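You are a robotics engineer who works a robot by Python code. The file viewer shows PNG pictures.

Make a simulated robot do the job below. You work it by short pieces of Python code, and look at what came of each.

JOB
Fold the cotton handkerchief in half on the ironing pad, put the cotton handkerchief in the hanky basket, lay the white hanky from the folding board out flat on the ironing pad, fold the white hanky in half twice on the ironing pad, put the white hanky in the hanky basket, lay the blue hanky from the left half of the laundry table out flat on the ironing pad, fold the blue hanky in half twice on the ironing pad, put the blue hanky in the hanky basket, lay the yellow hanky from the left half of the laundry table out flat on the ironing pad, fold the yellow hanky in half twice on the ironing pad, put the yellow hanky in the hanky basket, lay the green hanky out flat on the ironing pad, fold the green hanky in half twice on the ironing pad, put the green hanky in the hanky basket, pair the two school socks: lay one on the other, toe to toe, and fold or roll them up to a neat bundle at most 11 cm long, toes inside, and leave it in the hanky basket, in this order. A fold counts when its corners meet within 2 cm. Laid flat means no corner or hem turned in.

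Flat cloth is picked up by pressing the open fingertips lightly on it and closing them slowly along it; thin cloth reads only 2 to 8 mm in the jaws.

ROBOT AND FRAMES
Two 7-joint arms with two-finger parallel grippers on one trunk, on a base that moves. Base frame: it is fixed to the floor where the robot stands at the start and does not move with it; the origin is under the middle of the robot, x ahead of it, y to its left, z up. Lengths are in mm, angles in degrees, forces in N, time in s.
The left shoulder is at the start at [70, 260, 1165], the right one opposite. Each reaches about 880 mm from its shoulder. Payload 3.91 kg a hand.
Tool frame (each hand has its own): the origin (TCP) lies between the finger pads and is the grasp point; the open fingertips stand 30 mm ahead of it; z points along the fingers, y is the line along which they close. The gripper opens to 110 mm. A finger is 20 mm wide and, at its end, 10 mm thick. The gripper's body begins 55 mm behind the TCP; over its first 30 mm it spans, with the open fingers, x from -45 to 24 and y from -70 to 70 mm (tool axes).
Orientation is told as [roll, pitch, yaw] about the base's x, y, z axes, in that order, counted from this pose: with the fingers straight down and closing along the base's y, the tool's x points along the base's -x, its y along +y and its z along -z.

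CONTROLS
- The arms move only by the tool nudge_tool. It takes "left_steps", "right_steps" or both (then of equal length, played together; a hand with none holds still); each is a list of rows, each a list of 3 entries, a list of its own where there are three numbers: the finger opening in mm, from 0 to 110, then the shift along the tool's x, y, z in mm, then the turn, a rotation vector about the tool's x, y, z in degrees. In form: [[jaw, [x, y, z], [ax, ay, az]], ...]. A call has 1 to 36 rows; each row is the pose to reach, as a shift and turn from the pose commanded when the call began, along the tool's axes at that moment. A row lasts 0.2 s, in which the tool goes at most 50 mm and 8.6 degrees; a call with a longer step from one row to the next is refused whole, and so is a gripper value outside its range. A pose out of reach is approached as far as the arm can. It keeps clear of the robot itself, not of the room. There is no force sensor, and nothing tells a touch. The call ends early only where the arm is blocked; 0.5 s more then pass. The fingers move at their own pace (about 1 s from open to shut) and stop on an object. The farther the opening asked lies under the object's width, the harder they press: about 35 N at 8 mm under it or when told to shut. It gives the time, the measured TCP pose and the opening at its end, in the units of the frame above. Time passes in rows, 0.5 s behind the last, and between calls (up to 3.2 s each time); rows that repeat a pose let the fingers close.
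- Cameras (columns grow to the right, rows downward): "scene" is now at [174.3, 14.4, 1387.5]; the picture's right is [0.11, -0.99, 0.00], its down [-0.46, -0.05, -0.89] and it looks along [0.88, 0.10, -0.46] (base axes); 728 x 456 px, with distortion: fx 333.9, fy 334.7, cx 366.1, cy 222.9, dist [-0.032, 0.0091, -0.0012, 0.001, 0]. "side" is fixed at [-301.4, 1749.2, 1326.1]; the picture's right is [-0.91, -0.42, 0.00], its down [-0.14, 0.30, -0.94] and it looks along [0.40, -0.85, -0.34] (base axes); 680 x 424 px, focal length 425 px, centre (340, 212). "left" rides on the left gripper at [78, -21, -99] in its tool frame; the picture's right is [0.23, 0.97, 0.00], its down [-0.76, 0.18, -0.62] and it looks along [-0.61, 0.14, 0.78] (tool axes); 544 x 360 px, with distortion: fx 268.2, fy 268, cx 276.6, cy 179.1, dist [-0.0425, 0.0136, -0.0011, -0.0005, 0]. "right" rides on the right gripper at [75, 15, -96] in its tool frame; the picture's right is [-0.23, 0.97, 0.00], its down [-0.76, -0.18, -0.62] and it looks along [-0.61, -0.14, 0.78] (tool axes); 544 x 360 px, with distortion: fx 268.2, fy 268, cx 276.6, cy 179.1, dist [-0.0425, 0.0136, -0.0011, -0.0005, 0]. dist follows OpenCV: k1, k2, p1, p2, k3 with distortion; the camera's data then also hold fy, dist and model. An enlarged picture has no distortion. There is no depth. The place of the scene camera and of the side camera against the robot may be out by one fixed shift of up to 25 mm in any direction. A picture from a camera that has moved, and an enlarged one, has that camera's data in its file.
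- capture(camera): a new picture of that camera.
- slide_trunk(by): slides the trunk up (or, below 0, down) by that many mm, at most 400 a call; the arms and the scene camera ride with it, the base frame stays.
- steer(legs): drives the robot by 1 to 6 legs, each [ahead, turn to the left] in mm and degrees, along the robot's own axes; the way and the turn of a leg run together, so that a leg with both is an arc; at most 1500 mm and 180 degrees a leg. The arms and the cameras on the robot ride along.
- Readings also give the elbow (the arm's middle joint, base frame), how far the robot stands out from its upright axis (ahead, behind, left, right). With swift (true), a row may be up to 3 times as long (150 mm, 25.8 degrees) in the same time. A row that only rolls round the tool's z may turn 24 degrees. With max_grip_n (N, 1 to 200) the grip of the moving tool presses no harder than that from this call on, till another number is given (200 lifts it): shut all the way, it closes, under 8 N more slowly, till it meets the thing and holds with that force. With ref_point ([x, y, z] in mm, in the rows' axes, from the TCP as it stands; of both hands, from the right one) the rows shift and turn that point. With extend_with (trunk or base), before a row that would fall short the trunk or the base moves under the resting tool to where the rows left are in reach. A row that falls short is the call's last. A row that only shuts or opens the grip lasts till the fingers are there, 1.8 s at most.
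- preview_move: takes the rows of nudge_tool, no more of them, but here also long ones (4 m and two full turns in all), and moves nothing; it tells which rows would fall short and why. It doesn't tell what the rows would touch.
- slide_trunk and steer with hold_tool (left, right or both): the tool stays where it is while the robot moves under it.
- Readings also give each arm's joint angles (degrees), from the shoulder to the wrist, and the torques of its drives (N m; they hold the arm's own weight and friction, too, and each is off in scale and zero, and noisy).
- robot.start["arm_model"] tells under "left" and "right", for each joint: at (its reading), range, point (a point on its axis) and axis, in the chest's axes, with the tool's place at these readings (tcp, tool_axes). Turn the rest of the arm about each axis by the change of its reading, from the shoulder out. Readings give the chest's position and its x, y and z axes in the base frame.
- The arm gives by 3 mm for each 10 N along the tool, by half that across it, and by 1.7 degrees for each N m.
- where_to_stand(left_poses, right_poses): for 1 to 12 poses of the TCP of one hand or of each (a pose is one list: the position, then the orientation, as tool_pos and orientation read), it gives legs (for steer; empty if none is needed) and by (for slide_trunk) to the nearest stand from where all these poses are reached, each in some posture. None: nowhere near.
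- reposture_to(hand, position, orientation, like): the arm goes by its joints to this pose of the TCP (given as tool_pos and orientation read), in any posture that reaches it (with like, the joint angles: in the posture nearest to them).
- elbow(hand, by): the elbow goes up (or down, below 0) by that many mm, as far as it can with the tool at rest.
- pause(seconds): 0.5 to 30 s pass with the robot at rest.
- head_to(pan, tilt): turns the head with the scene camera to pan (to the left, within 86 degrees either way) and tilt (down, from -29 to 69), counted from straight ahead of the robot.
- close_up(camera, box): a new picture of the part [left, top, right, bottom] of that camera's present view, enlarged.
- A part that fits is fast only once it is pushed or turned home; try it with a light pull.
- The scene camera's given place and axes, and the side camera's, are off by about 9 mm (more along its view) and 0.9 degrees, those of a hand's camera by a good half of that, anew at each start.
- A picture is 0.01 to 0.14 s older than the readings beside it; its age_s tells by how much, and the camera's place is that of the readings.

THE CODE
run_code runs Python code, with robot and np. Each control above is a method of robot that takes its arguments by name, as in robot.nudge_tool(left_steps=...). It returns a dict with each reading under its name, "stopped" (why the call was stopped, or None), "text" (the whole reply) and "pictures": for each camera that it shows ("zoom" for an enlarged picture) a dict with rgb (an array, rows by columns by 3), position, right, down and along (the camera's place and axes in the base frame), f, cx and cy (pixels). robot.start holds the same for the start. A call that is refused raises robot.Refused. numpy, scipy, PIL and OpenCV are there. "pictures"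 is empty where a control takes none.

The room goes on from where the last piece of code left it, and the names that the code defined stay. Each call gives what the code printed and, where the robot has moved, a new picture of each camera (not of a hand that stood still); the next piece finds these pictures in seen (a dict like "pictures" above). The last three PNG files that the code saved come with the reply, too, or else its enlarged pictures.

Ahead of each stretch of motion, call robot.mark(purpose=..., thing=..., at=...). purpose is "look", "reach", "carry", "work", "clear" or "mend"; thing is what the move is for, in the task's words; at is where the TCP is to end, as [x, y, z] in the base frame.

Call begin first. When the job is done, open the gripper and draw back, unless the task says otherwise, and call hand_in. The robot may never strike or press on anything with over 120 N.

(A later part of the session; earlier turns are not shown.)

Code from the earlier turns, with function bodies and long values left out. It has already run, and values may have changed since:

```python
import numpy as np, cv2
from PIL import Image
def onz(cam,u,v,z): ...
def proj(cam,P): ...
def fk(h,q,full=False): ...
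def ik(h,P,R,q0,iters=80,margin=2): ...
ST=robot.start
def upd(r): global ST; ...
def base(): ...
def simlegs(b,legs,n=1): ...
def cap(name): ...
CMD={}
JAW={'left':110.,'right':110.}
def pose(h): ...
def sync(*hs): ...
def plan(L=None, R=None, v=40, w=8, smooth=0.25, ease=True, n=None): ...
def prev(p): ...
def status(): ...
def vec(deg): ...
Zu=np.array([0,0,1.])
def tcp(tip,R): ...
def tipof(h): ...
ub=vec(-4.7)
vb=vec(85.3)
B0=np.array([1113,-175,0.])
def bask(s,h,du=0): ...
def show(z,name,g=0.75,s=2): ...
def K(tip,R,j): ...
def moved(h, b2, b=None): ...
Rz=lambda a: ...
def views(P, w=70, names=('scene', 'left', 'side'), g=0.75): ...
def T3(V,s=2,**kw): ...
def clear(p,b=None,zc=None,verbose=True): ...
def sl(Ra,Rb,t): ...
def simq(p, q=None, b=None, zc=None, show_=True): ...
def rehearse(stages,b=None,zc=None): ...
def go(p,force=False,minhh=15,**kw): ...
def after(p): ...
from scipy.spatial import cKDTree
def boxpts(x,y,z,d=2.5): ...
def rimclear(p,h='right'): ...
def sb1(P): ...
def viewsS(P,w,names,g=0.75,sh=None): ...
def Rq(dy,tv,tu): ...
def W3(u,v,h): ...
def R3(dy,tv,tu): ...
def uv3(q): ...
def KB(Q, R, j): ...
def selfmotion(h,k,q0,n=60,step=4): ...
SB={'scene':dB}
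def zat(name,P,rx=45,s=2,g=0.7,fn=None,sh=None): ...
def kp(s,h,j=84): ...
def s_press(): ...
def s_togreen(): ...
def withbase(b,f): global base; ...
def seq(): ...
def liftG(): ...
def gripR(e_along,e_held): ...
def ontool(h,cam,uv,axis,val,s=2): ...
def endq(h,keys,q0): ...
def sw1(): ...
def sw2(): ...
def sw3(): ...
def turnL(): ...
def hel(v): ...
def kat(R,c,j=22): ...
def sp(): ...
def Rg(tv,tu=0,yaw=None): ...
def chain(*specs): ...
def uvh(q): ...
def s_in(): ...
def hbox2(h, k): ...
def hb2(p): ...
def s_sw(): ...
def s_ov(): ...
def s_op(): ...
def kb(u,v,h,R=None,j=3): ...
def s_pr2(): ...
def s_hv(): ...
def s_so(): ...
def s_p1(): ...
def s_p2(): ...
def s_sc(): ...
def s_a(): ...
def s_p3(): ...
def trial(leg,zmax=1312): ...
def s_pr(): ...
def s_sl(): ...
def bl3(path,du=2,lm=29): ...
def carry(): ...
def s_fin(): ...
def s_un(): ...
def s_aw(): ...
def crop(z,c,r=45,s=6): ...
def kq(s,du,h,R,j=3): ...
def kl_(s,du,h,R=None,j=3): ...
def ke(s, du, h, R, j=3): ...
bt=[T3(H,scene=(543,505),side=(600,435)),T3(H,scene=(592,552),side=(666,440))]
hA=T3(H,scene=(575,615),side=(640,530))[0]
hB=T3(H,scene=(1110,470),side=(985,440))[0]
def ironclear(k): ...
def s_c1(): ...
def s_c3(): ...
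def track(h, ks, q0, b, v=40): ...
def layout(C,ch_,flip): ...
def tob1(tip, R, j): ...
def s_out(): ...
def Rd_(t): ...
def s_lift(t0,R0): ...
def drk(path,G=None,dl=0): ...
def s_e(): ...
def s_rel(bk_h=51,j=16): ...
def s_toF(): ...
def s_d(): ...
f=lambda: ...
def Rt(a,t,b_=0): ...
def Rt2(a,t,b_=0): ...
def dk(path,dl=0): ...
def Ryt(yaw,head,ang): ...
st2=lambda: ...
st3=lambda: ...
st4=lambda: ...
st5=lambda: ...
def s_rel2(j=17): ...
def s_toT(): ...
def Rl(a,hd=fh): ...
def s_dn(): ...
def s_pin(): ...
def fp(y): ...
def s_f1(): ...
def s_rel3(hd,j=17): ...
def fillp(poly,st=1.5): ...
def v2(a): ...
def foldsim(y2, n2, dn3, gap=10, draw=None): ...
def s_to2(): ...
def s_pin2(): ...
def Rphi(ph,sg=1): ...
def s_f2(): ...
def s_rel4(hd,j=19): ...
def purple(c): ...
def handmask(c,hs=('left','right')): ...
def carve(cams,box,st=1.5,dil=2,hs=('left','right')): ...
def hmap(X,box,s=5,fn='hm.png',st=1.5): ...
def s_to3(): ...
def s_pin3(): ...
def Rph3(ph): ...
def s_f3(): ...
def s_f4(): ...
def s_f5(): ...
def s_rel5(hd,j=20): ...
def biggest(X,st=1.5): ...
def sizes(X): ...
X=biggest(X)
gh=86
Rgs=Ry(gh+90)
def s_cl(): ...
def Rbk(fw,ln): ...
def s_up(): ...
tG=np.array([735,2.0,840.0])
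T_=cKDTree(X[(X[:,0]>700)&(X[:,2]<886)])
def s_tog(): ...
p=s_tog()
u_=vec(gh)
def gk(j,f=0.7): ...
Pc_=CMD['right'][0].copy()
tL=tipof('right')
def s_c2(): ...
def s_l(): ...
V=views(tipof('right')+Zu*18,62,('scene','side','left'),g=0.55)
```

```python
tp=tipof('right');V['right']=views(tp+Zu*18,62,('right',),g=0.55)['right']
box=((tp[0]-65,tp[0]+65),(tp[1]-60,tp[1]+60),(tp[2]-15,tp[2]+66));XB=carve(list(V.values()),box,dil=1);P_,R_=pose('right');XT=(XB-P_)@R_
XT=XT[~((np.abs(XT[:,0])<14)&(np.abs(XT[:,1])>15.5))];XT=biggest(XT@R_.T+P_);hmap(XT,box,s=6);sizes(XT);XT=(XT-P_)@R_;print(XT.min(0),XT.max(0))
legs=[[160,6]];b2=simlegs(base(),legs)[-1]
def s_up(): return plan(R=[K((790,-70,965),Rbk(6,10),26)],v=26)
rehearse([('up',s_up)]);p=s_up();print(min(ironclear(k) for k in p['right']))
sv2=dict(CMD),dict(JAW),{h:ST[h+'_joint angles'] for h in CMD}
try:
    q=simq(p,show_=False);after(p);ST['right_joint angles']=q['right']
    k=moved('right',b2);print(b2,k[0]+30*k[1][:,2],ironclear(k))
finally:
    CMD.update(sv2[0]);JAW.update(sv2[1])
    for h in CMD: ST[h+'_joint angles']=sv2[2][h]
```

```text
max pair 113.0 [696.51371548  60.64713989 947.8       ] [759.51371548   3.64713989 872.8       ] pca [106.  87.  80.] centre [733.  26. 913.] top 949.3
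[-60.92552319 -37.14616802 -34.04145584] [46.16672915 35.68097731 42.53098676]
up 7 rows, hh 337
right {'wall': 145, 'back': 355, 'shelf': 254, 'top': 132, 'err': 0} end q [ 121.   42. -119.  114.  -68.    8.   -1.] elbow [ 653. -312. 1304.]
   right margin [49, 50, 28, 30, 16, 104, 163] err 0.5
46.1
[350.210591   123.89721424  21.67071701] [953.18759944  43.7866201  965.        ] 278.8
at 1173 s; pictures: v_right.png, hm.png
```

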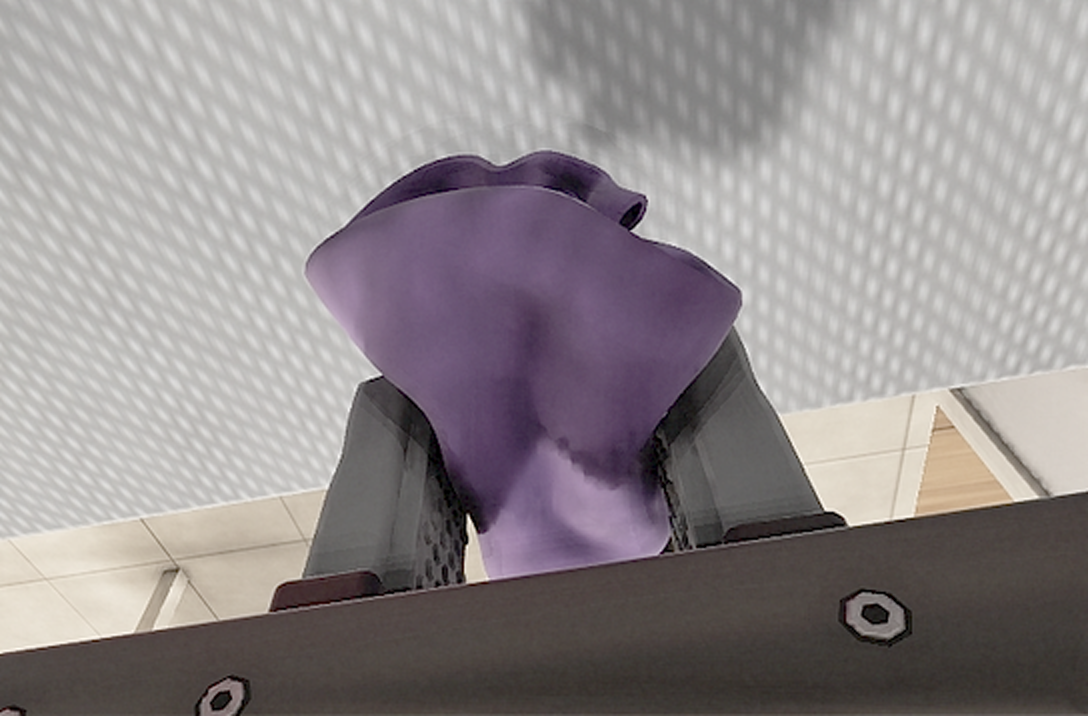

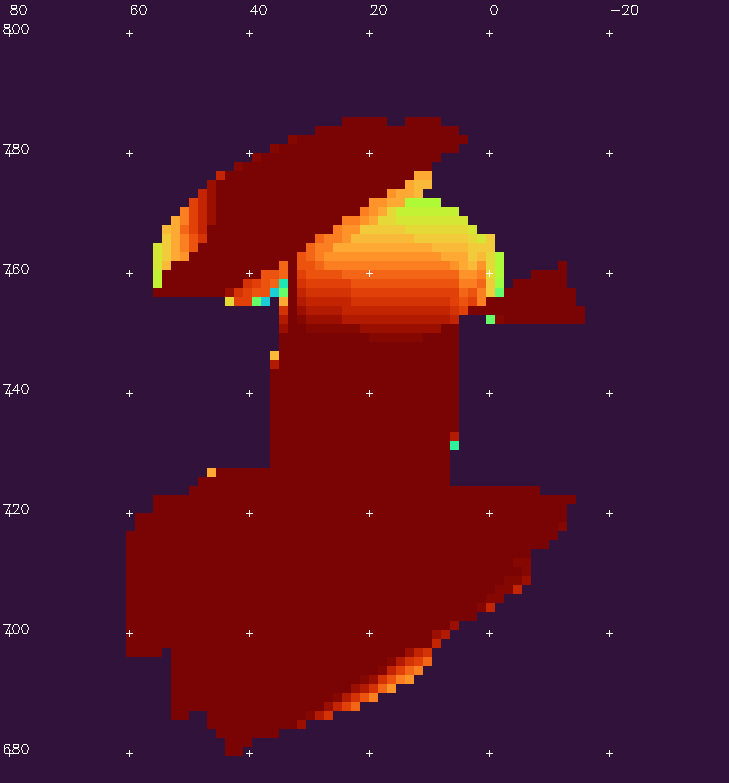

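```python
go(s_up())
r=upd(robot.steer(legs=legs));sync();print(r['stopped'],base())
upd(robot.head_to(pan=-48,tilt=36));status()
V=viewsS(bask(120,15,0),115,('scene','side'),0.6,SB)
show(cap('right'),'r.png',0.55,2)
```

```text
right {'wall': 145, 'back': 355, 'shelf': 254, 'top': 132, 'err': 0} end q [ 121.   42. -119.  114.  -68.    8.   -1.] elbow [ 653. -312. 1304.]
7 rows; every row is in reach
left [ 579.6  414.  1085.6] [5.7, -29.6, -40.8] gap 38.2 err [-0.8 -0.7  0.5] 0.1 q [117, 53, -88, 134, -71, 8, 122] tq [15.87, -4.93, 7.26, -2.1] elb [337.0, 676.0, 1277.0]
right [784.1 -73.1 995.2] [-5.9, 9.8, 175.3] gap 25.8 err [-0.5 -0.4  0.8] 0.2 q [121, 42, -119, 114, -68, 8, -1] tq [18.31, -5.63, 6.61, -2.9] elb [653.0, -313.0, 1305.0]
t 1175.5 chest [198.8, 72.3, 1163.3]
None [346.4        122.4         21.60563273]
left [ 688.9  501.  1085.6] [5.7, -29.6, -34.8] gap 38.2 err [-0.9 -0.5  0.5] 0.1 q [117, 53, -88, 134, -71, 8, 122] tq [16.84, -3.9, 6.84, -2.55] elb [420.0, 736.0, 1277.0]
right [942.5  37.8 995.2] [-5.9, 9.8, -178.7] gap 25.8 err [-0.8 -0.5  0.5] 0.1 q [121, 42, -119, 114, -68, 8, -1] tq [18.67, -5.13, 6.66, -2.85] elb [838.0, -214.0, 1305.0]
t 1182.5 chest [345.5, 121.9, 1163.3]
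at 1182 s; pictures: scene, right, left, side, v_scene.png, v_side.png, r.png
```

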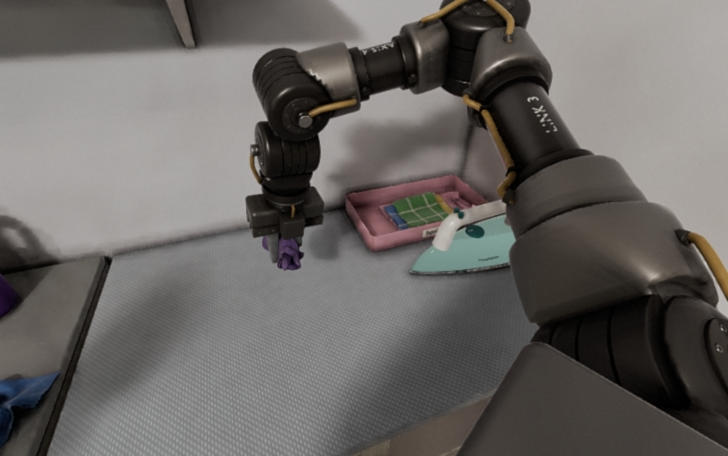

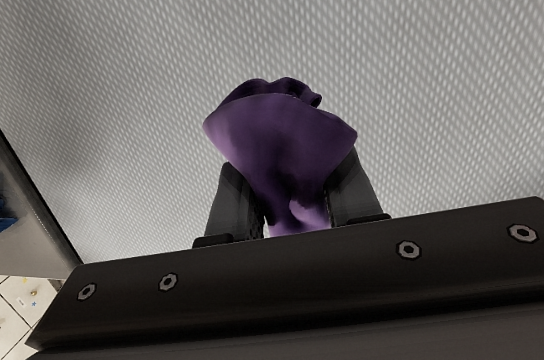

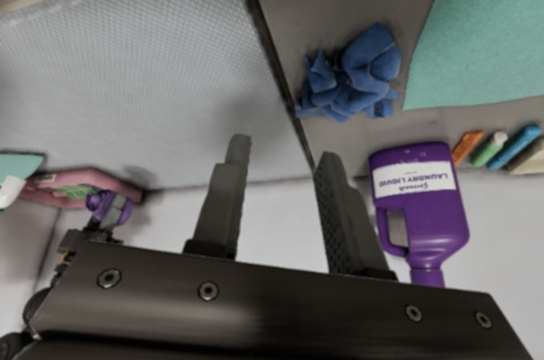

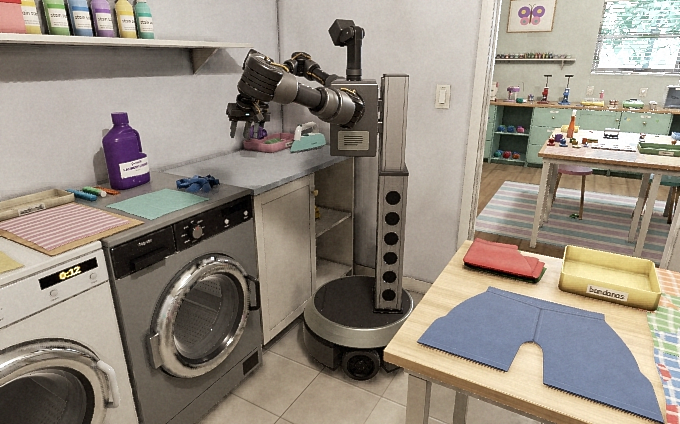

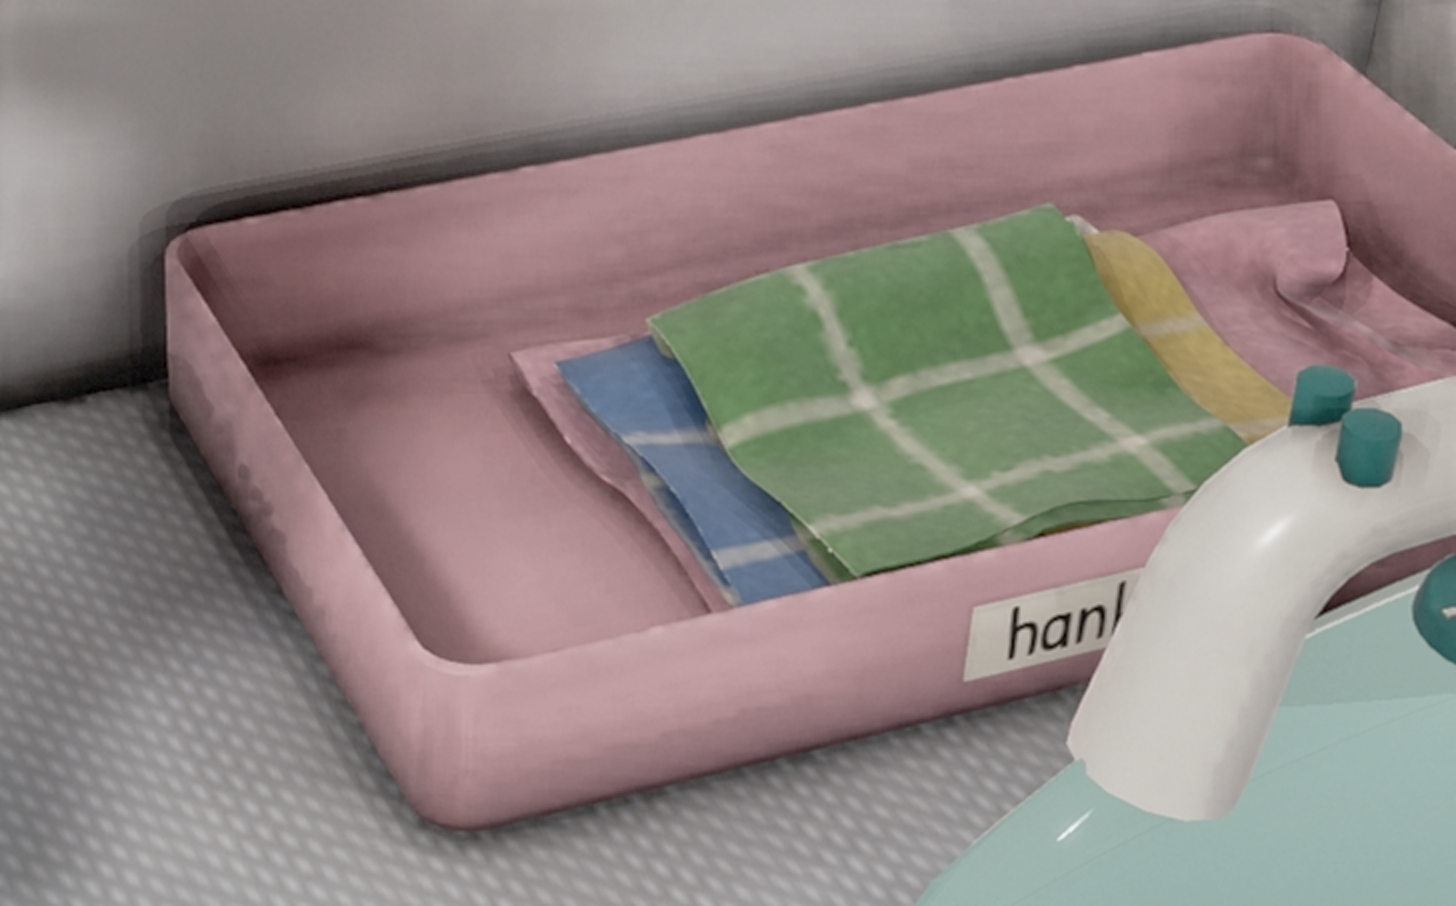

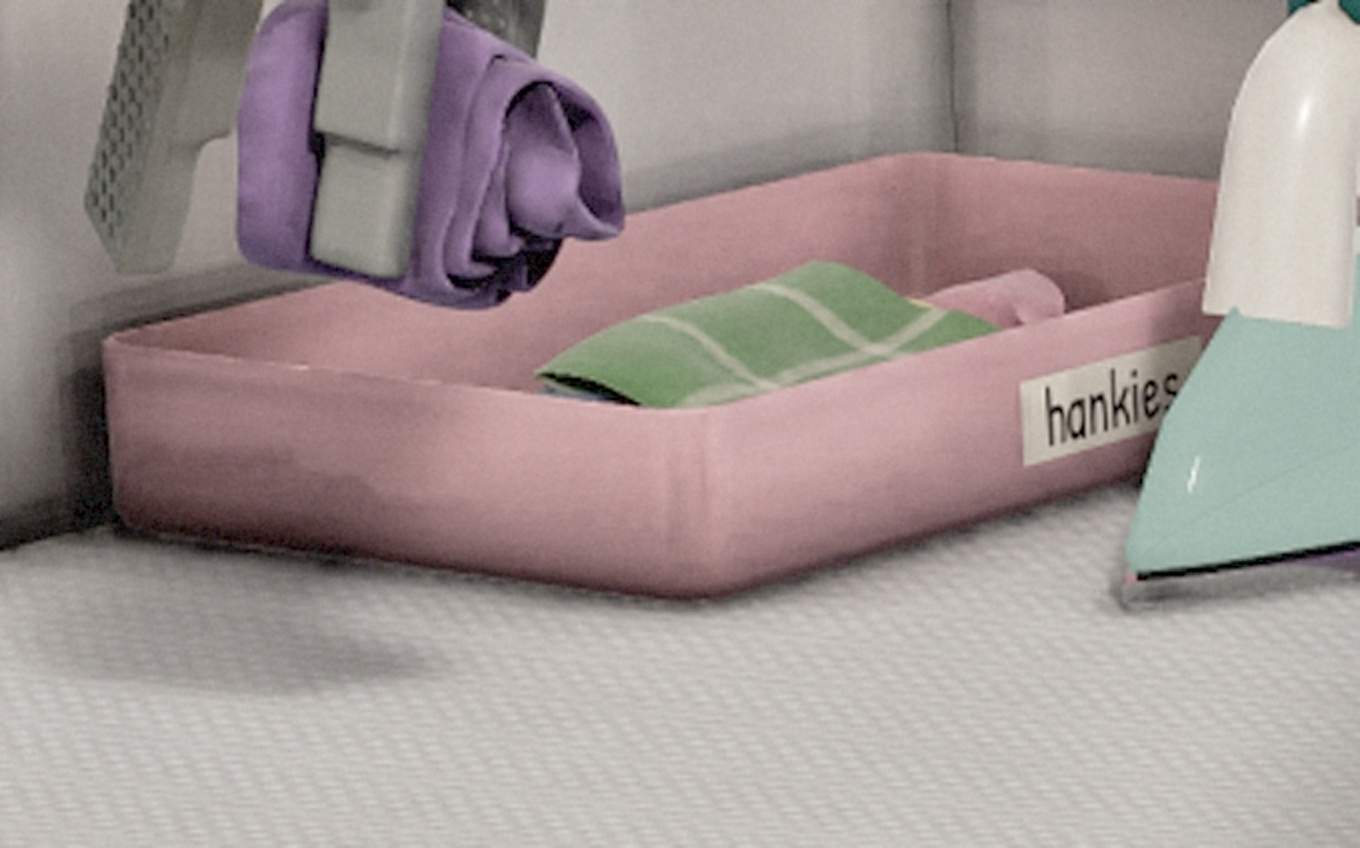

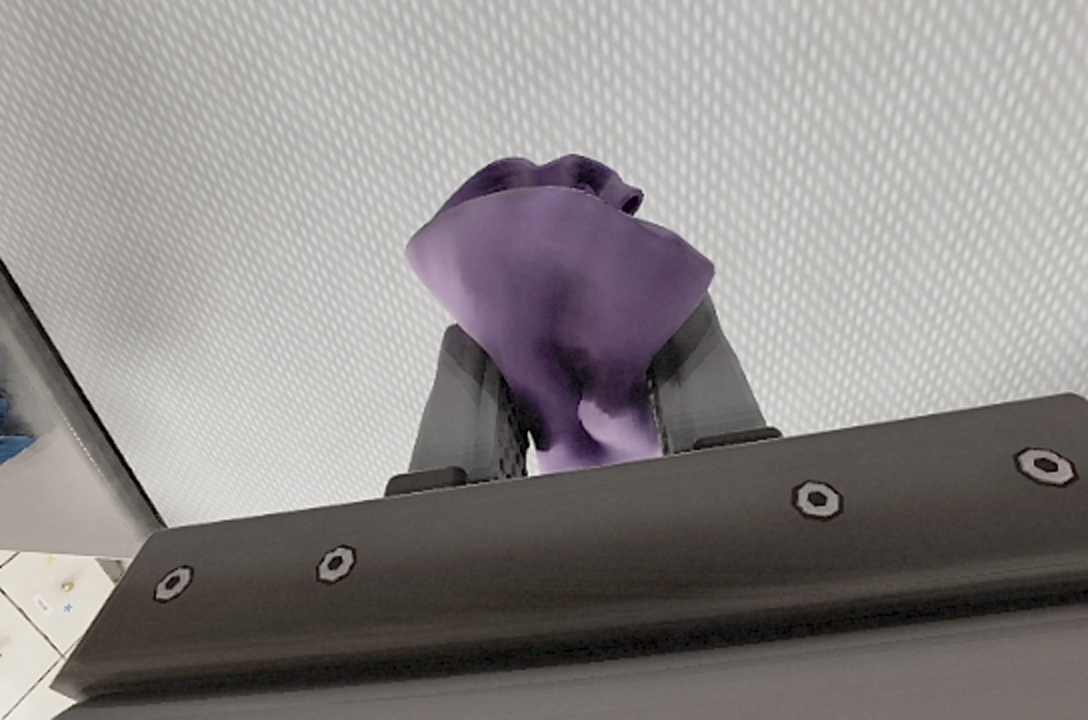

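```python
Vb0=V
for nm,kw in[('rim near-left',dict(scene=(437,662),side=(700,408))),('rim far-left',dict(scene=(172,243),side=(108,341))),('green far-left',dict(scene=(648,321),side=(536,374))),('green far-right',dict(scene=(1053,206),side=(822,263)))]:
    q,e=T3(V,**kw);print(nm,sb1(q),e)
for nm,(u,v),h in[('left rim',(300,465),50),('left rim2',(400,632),50),('left rim3',(215,310),50),('front rim',(600,642),50),('pink far',(510,356),6),('pink mid',(610,482),5),('pink near',(712,612),4),('blue far',(556,364),14),('blue near',(735,603),10),('green near',(862,574),22)]:
    print(nm,sb1(onz(V['scene'],u/2,v/2,843+h)))
Vh=viewsS(tipof('right')+Zu*20,60,('scene',),0.55,SB)
im=Image.open('v_scene.png').convert('RGB');from PIL import ImageDraw
d=ImageDraw.Draw(im);P_,R_=pose('right')
for s in(1,-1):
    for x in(-10,10):
        for y in(12.9,22.9):
            u,v=proj(Vh['scene'],(P_+R_@np.array([x,s*y,30]))[None])[0]*2;d.ellipse([u-3,v-3,u+3,v+3],fill=(255,0,0))
im.save('v_scene.png')
```

```text
rim near-left [  2.5 -96.2  50.1] [1.6, 1.6]
rim far-left [ 4.4 96.4 47.8] [0.9, 0.9]
green far-left [120.8  52.5  24.7] [0.7, 0.7]
green far-right [238.2  47.6  37.8] [0.4, 0.4]
left rim [  0.1 -13.6  50. ]
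left rim2 [ -1.2 -81.2  50. ]
left rim3 [ 3.3 57.1 50. ]
front rim [ 38.5 -99.5  50. ]
pink far [91.9 74.6  6. ]
pink mid [93.8 13.   5. ]
pink near [ 95.2 -44.4   4. ]
blue far [96.8 55.6 14. ]
blue near [ 98.2 -50.1  10. ]
green near [123.9 -64.2  22. ]
at 1182 s; pictures: v_scene.png
```

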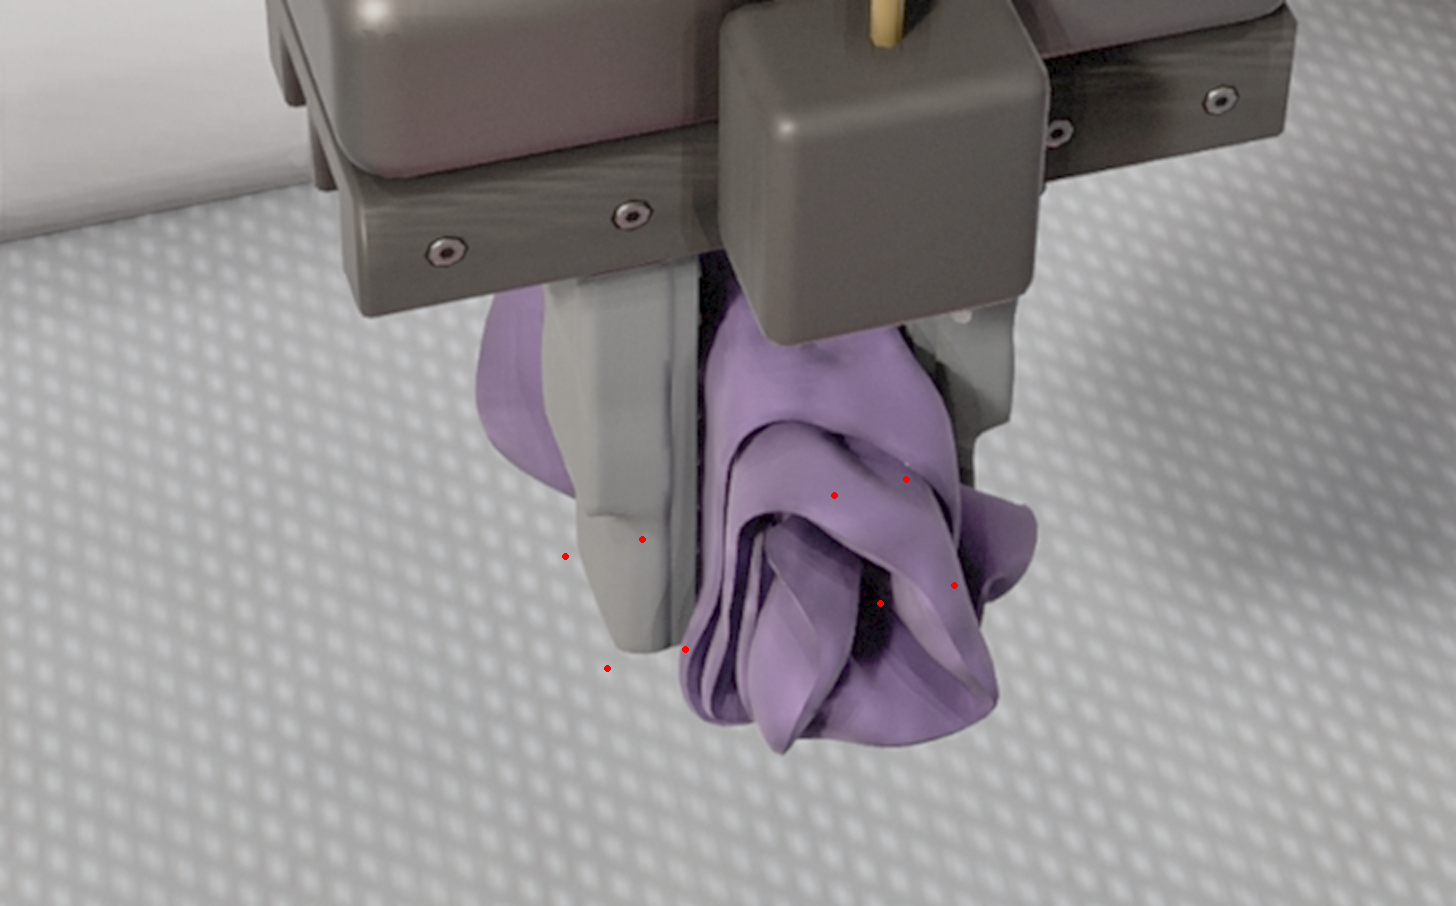

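```python
th=43;Rs=Rbk(th,8);DU=-20;Tset=bask(31,21,DU)
av=-Rs[:,2];nv=Rs[:,1]*np.sign(Rs[2,1])
def s_car(): return plan(R=[K(bask(-40,118,-75),Rbk(22,10),26),K(bask(40,98,-28),Rbk(38,8),26),K(bask(43,62,DU),Rs,26)],v=34)
def s_set(): return plan(R=[K(bask(39,35,DU),Rs,26),K(Tset,Rs,26)],v=10)
def s_op():
    return {'right':[K(Tset-vb*13*f+nv*(j-26)/2,Rs,j) for f,j in[(0.25,33),(0.5,40),(0.75,46),(1,52),(1,52)]]}
def s_out():
    T=tipof('right');return plan(R=[K(T+av*25,Rs,52),K(T+av*48+Zu*5,Rs,52),K(T+av*55+Zu*45-ub*15,Rbk(30,10),52)],v=14)
rehearse([('car',s_car),('set',s_set),('op',s_op),('out',s_out)])
def hbox3(k):
    P,R,j=k;L=[]
    for s in(1,-1): L+=[boxpts((-10,10),(s*j/2,s*(j/2+10)),(5,30),1.5),boxpts((-12,12),(s*j/2,s*(j/2+17)),(-55,5),1.5)]
    L+=[boxpts((-26,26),(-58,58),(-110,-55),3),boxpts((-45,-24),(-22,22),(-115,-58),3),boxpts((-45,45),(-45,45),(-200,-110),6),boxpts((24,105),(-15,45),(-130,-80),5)]
    return P+np.vstack(L)@R.T
def pileclear(k):
    d=hbox3(k)-B0;s=-d@vb;u=d@ub;h=d[:,2]-843;top=np.interp(s,[88,92,97,120,121,160,240,345],[1,8,16,20,27,37,40,32]);m=(np.abs(u)<96)&(s>0)
    return round(float((h-top)[m&(s>88)].min()),1) if (m&(s>88)).any() else 99
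p=chain(s_car,s_set,s_op,s_out)
print('rim',rimclear(p));print('pile',[pileclear(k) for k in p['right']]);print('low',[round(hbox3(k)[:,2].min()-843,1) for k in p['right']])
XR=XT[(XT[:,0]>-52)&(XT[:,2]<33)]
def brim(k):
    d=k[0]+XR@k[1].T-B0;s=-d@vb;h=d[:,2]-843;return round(float(np.hypot(s-2,np.maximum(h-50,0)).min()))
print('bundle-rim',[brim(k) for k in chain(s_car,s_set)['right']]);_=prev(chain(s_car,s_set))
```

```text
car 12 rows, hh 440
right {'wall': 103, 'back': 32, 'shelf': 97, 'top': 69, 'err': 0} end q [ 104.   68. -126.   57.  -44.   54.  -59.] elbow [ 786. -350. 1185.]
   right margin [47, 68, 19, 31, 17, 61, 113] err 0.1
set 6 rows, hh 780
right {'wall': 119, 'back': 32, 'shelf': 312, 'top': 28, 'err': 0} end q [  95.   67. -122.   57.  -37.   52.  -56.] elbow [ 791. -345. 1163.]
   right margin [67, 79, 22, 55, 41, 61, 114] err 0.1
op 5 rows, hh 780
right {'wall': 120, 'back': 33, 'shelf': 325, 'top': 30, 'err': 0} end q [  97.   68. -122.   58.  -38.   52.  -56.] elbow [ 789. -348. 1168.]
   right margin [73, 79, 25, 55, 46, 63, 116] err 0.0
out 9 rows, hh 763
right {'wall': 94, 'back': 34, 'shelf': 251, 'top': 42, 'err': 0} end q [ 124.   71. -132.   68.  -62.   37.  -62.] elbow [ 758. -372. 1227.]
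   right margin [46, 76, 15, 54, 22, 59, 109] err 0.3
rim [191, 164, 137, 111, 89, 70, 56, 49, 52, 58, 42, 35, 32, 27, 23, 19, 16, 14, 12, 10, 9, 9, 9, 15, 25, 27, 33, 44, 58, 59, 63, 65]
pile [99, 99, 99, 99, 99, 99, 282.7, 164.3, 121.0, 90.9, 61.1, 48.0, 43.1, 34.4, 25.7, 17.9, 12.4, 10.1, 12.3, 14.5, 16.2, 16.3, 16.3, 16.3, 16.2, 25.3, 31.3, 39.6, 50.5, 63.2, 73.5, 78.1]
low [np.float64(117.2), np.float64(115.4), np.float64(113.7), np.float64(112.0), np.float64(110.4), np.float64(108.4), np.float64(104.8), np.float64(97.9), np.float64(90.1), np.float64(79.2), np.float64(55.7), np.float64(45.1), np.float64(39.9), np.float64(30.9), np.float64(21.8), np.float64(13.3), np.float64(6.8), np.float64(4.1), np.float64(4.1), np.float64(4.1), np.float64(4.1), np.float64(4.1), np.float64(4.1), np.float64(9.4), np.float64(19.1), np.float64(29.7), np.float64(40.6), np.float64(53.4), np.float64(66.6), np.float64(79.8), np.float64(90.4), np.float64(95.1)]
bundle-rim [174, 151, 128, 105, 86, 69, 56, 47, 48, 53, 40, 35, 32, 25, 20, 17, 13, 10]
18 rows; every row is in reach
at 1182 s; pictures: scene, side
```

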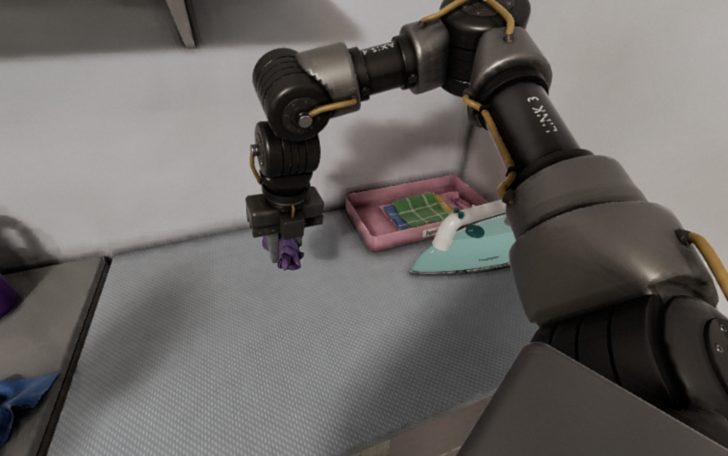

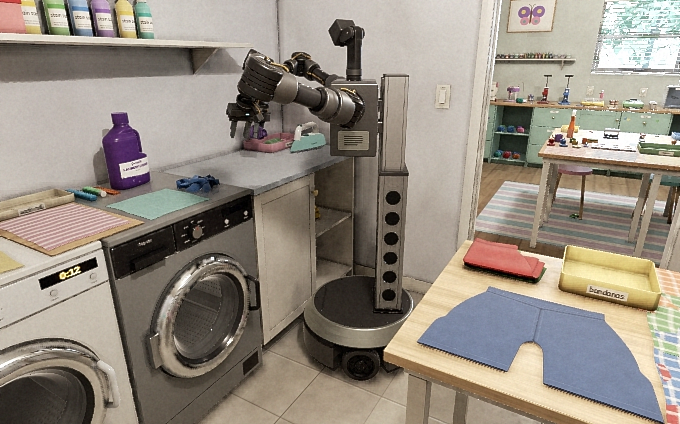

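```python
def armiron(p):
    b=base();A=Rz(b[2]);c=np.array([b[0],b[1],ST['chest position'][2]]);q=np.array(ST['right_joint angles'],float);ir=np.vstack([np.linspace(hA,hB,20),[b_[0] for b_ in bt]]);m=999
    for P,R,_ in p['right']:
        q,e=ik('right',A.T@(np.array(P)-c),A.T@R,q,margin=0.3);pts=c+fk('right',q,True)[2]@A.T
        seg=np.vstack([np.linspace(pts[3],pts[5],12),np.linspace(pts[5],P-100*R[:,2],6)]);m=min(m,np.linalg.norm(seg[:,None]-ir[None],axis=2).min()-20-65)
    return round(m)
print(armiron(chain(s_car,s_set,s_op,s_out)))
assert armiron(chain(s_car,s_set))>25
robot.mark(purpose='carry',thing='rolled-up school socks to the hanky basket',at=[float(x) for x in tcp(Tset,Rs).round(0)])
go(s_car())
V=viewsS(bask(70,55,DU),85,('scene','side'),0.55,SB)
show(cap('right'),'r.png',0.55,2)
```

```text
19
Traceback (most recent call last):
  File "code736", line 8, in <module>
    assert armiron(chain(s_car,s_set))>25
           ^^^^^^^^^^^^^^^^^^^^^^^^^^^^^^
AssertionError
at 1182 s; pictures: none, as the robot has not moved
```

```python
def armiron2(p):
    b=base();A=Rz(b[2]);c=np.array([b[0],b[1],ST['chest position'][2]]);q=np.array(ST['right_joint angles'],float);ir=np.vstack([np.linspace(hA,hB,20),[b_[0] for b_ in bt]]);m=(999,)
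    for i,(P,R,_) in enumerate(p['right']):
        q,e=ik('right',A.T@(np.array(P)-c),A.T@R,q,margin=0.3);pts=c+fk('right',q,True)[2]@A.T
        seg=np.vstack([np.linspace(pts[3],pts[5],12),np.linspace(pts[5],P-100*R[:,2],6)]);D=np.linalg.norm(seg[:,None]-ir[None],axis=2);a,b_=np.unravel_index(D.argmin(),D.shape)
        if D.min()<m[0]: m=(round(D.min()),i,a,seg[a].round().tolist(),ir[b_].round().tolist())
    return m,pts[3:].round().tolist()
for th,ln,DU in[(43,8,-20),(43,3,-22),(40,3,-22),(43,0,-27),(38,2,-24)]:
    Rs=Rbk(th,ln);Tset=bask(31,20.5,DU);p=chain(s_car,s_set);print(th,ln,DU,armiron2(p));clear(p)
```

```text
43 8 -20 ((103, 17, np.int64(7), [960.0, -350.0, 1074.0], [919.0, -309.0, 988.0]), [[791.0, -345.0, 1162.0], [1013.0, -344.0, 1087.0], [1056.0, -352.0, 1023.0], [1065.0, -315.0, 983.0]])
right {'wall': 103, 'back': 32, 'shelf': 97, 'top': 28, 'err': 0} end q [  95.   67. -122.   57.  -37.   52.  -56.] elbow [ 791. -345. 1162.]
43 3 -22 ((108, 17, np.int64(7), [973.0, -343.0, 1074.0], [919.0, -309.0, 988.0]), [[806.0, -327.0, 1162.0], [1029.0, -338.0, 1090.0], [1068.0, -353.0, 1024.0], [1073.0, -316.0, 984.0]])
right {'wall': 103, 'back': 26, 'shelf': 97, 'top': 32, 'err': 0} end q [  95.   63. -123.   51.  -41.   58.  -56.] elbow [ 806. -327. 1162.]
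40 3 -22 ((112, 17, np.int64(7), [973.0, -337.0, 1082.0], [919.0, -309.0, 988.0]), [[807.0, -325.0, 1169.0], [1031.0, -329.0, 1098.0], [1068.0, -344.0, 1032.0], [1073.0, -309.0, 990.0]])
right {'wall': 103, 'back': 26, 'shelf': 97, 'top': 37, 'err': 0} end q [  97.   63. -125.   53.  -43.   55.  -56.] elbow [ 807. -325. 1169.]
43 0 -27 ((109, 17, np.int64(6), [954.0, -337.0, 1087.0], [919.0, -309.0, 988.0]), [[813.0, -318.0, 1162.0], [1035.0, -334.0, 1090.0], [1071.0, -353.0, 1024.0], [1074.0, -316.0, 984.0]])
right {'wall': 103, 'back': 26, 'shelf': 97, 'top': 34, 'err': 0} end q [  95.   62. -125.   48.  -44.   61.  -56.] elbow [ 813. -318. 1162.]
38 2 -24 ((116, 17, np.int64(7), [975.0, -332.0, 1086.0], [919.0, -309.0, 988.0]), [[810.0, -322.0, 1173.0], [1034.0, -323.0, 1104.0], [1069.0, -338.0, 1037.0], [1074.0, -305.0, 993.0]])
right {'wall': 103, 'back': 27, 'shelf': 97, 'top': 42, 'err': 0} end q [  98.   62. -126.   53.  -45.   54.  -56.] elbow [ 810. -322. 1173.]
at 1182 s; pictures: none, as the robot has not moved
```

```python
th=42;Rs=Rbk(th,5);DU=-22;Tset=bask(31,20,DU);av=-Rs[:,2];nv=Rs[:,1]*np.sign(Rs[2,1])
def s_car(): return plan(R=[K(bask(-40,118,-75),Rbk(22,8),26),K(bask(40,98,-30),Rbk(38,6),26),K(bask(43,60,DU),Rs,26)],v=34)
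print(armiron2(chain(s_car,s_set)))
robot.mark(purpose='carry',thing='rolled-up school socks to the hanky basket',at=[float(x) for x in tcp(Tset,Rs).round(0)])
go(s_car())
V=viewsS(bask(70,55,DU),85,('scene','side'),0.55,SB)
show(cap('right'),'r.png',0.55,2);print(armiron2(s_set()))
```

```text
((107, 17, np.int64(7), [967.0, -344.0, 1076.0], [919.0, -309.0, 988.0]), [[800.0, -335.0, 1164.0], [1022.0, -338.0, 1091.0], [1062.0, -350.0, 1026.0], [1069.0, -313.0, 985.0]])
right {'wall': 110, 'back': 30, 'shelf': 95, 'top': 71, 'err': 0} end q [ 104.   66. -127.   54.  -46.   56.  -59.] elbow [ 795. -339. 1187.]
12 rows; every row is in reach
left [ 688.9  500.9 1085.7] [5.7, -29.6, -34.8] gap 38.2 err [-0.9 -0.6  0.6] 0.1 q [116, 53, -88, 134, -71, 8, 122] tq [16.37, -4.45, 6.88, -1.64] elb [420.0, 736.0, 1278.0]
right [1082.6 -236.4  925.9] [-42.0, 4.9, 175.5] gap 25.6 err [-1.4 -0.5  0.7] 0.2 q [102, 65, -125, 53, -49, 56, -61] tq [16.05, -5.26, 5.73, -3.04] elb [797.0, -338.0, 1185.0]
t 1185.4 chest [345.4, 121.8, 1164.1]
((106, 5, np.int64(7), [967.0, -344.0, 1075.0], [919.0, -309.0, 988.0]), [[801.0, -334.0, 1162.0], [1024.0, -338.0, 1092.0], [1062.0, -350.0, 1026.0], [1069.0, -313.0, 985.0]])
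at 1185 s; pictures: scene, right, side, v_scene.png, v_side.png, r.png
```

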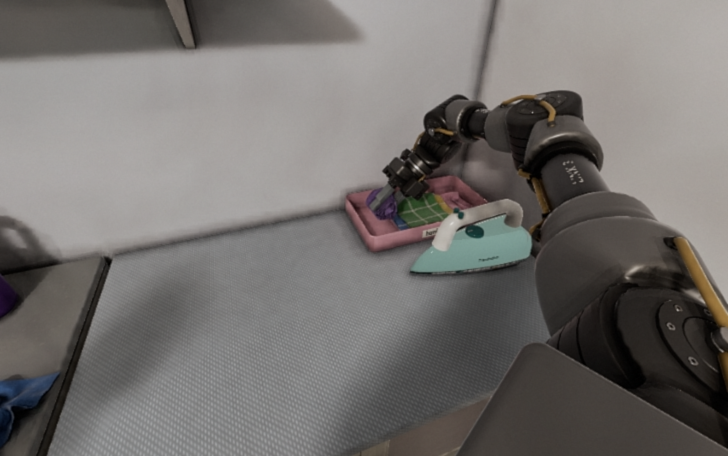

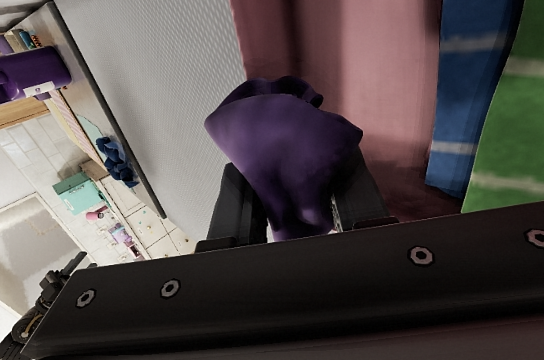

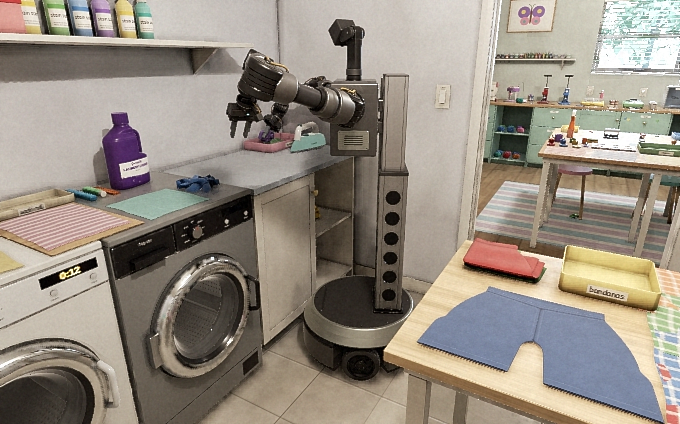

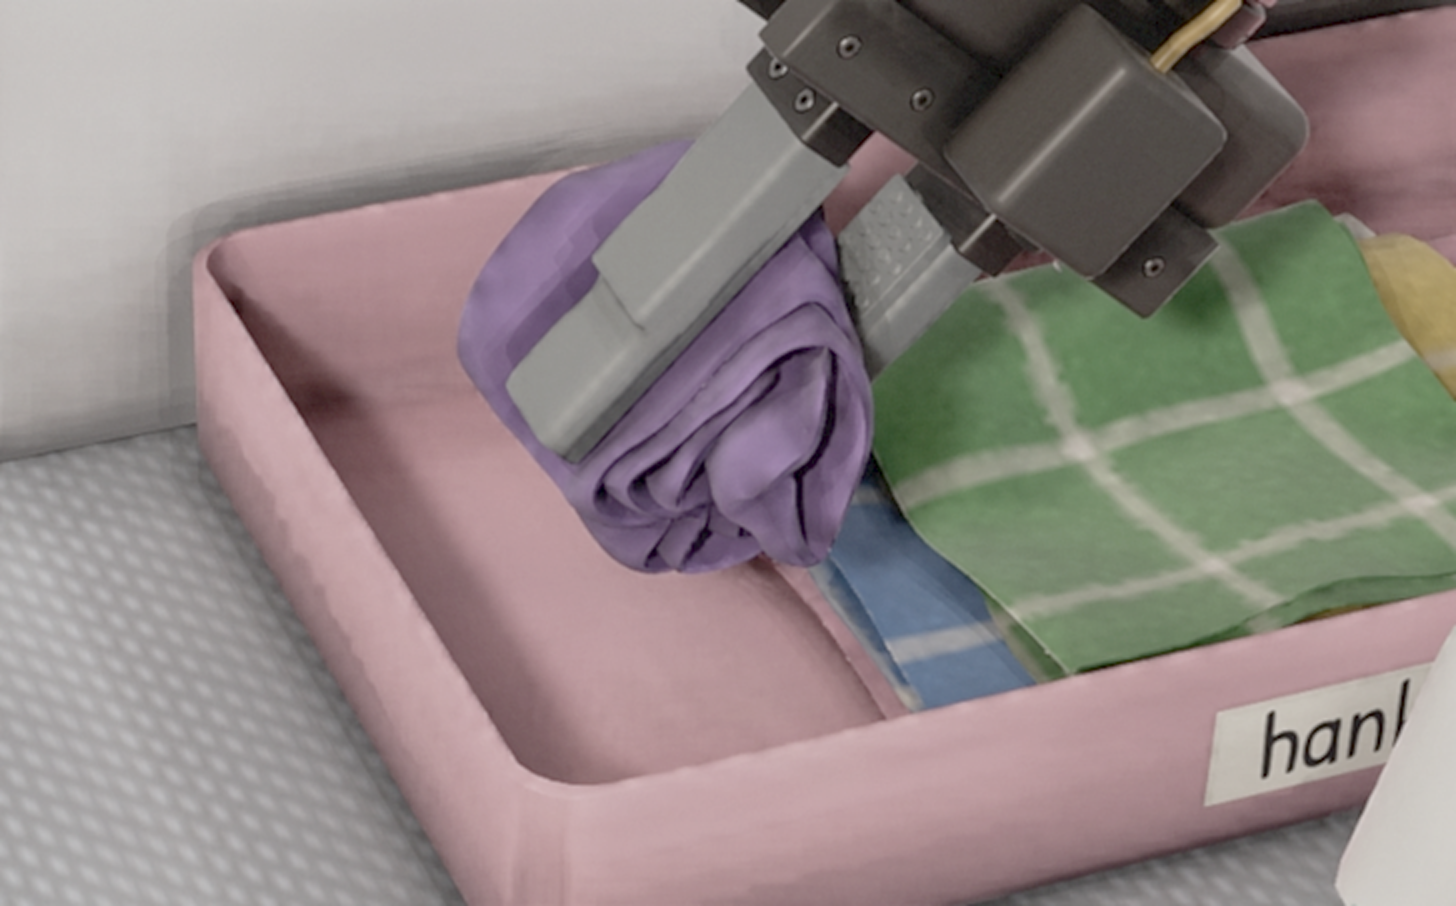

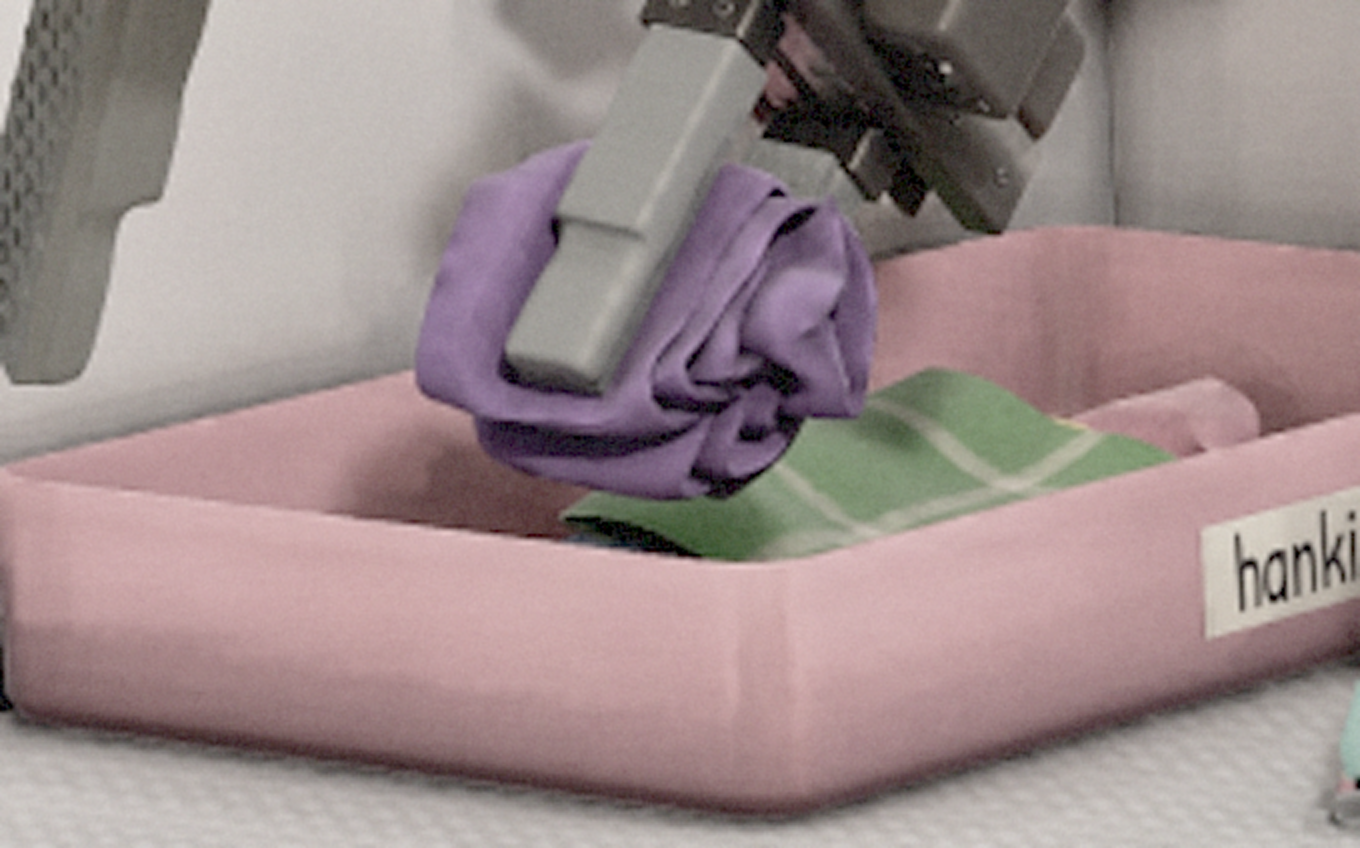

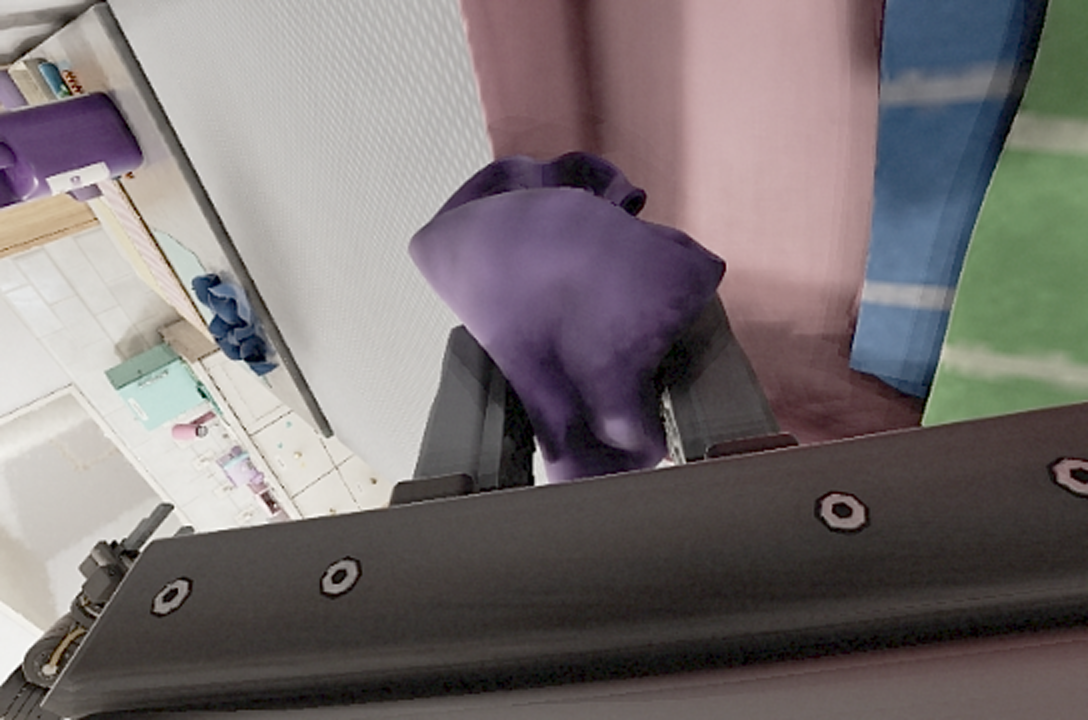

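```python
p=s_set();print(rimclear(p),[pileclear(k) for k in p['right']],[round(hbox3(k)[:,2].min()-843,1) for k in p['right']])
go(p)
V=viewsS(bask(62,30,DU),72,('scene','side'),0.55,SB)
show(cap('right'),'r.png',0.55,2)
```

```text
[32, 26, 22, 19, 15, 14] [44.6, 36.1, 27.7, 20.3, 14.8, 12.4] [np.float64(38.8), np.float64(29.9), np.float64(21.2), np.float64(12.9), np.float64(6.5), np.float64(3.8)]
right {'wall': 132, 'back': 30, 'shelf': 304, 'top': 31, 'err': 0} end q [  94.   65. -120.   53.  -43.   54.  -58.] elbow [ 801. -334. 1162.]
6 rows; every row is in reach
left [ 689.   500.9 1085.7] [5.7, -29.6, -34.8] gap 38.2 err [-0.8 -0.6  0.6] 0.1 q [116, 53, -88, 134, -71, 8, 122] tq [16.48, -4.36, 7.8, -2.68] elb [420.0, 736.0, 1278.0]
right [1084.1 -224.2  885.4] [-41.9, 4.9, 175.4] gap 25.6 err [-0.9 -0.3  0.2] 0.2 q [94, 65, -120, 54, -43, 54, -58] tq [16.56, -1.83, 5.93, -2.18] elb [801.0, -334.0, 1162.0]
t 1187.0 chest [345.6, 121.7, 1164.1]
at 1187 s; pictures: scene, right, side, v_scene.png, v_side.png, r.png
```

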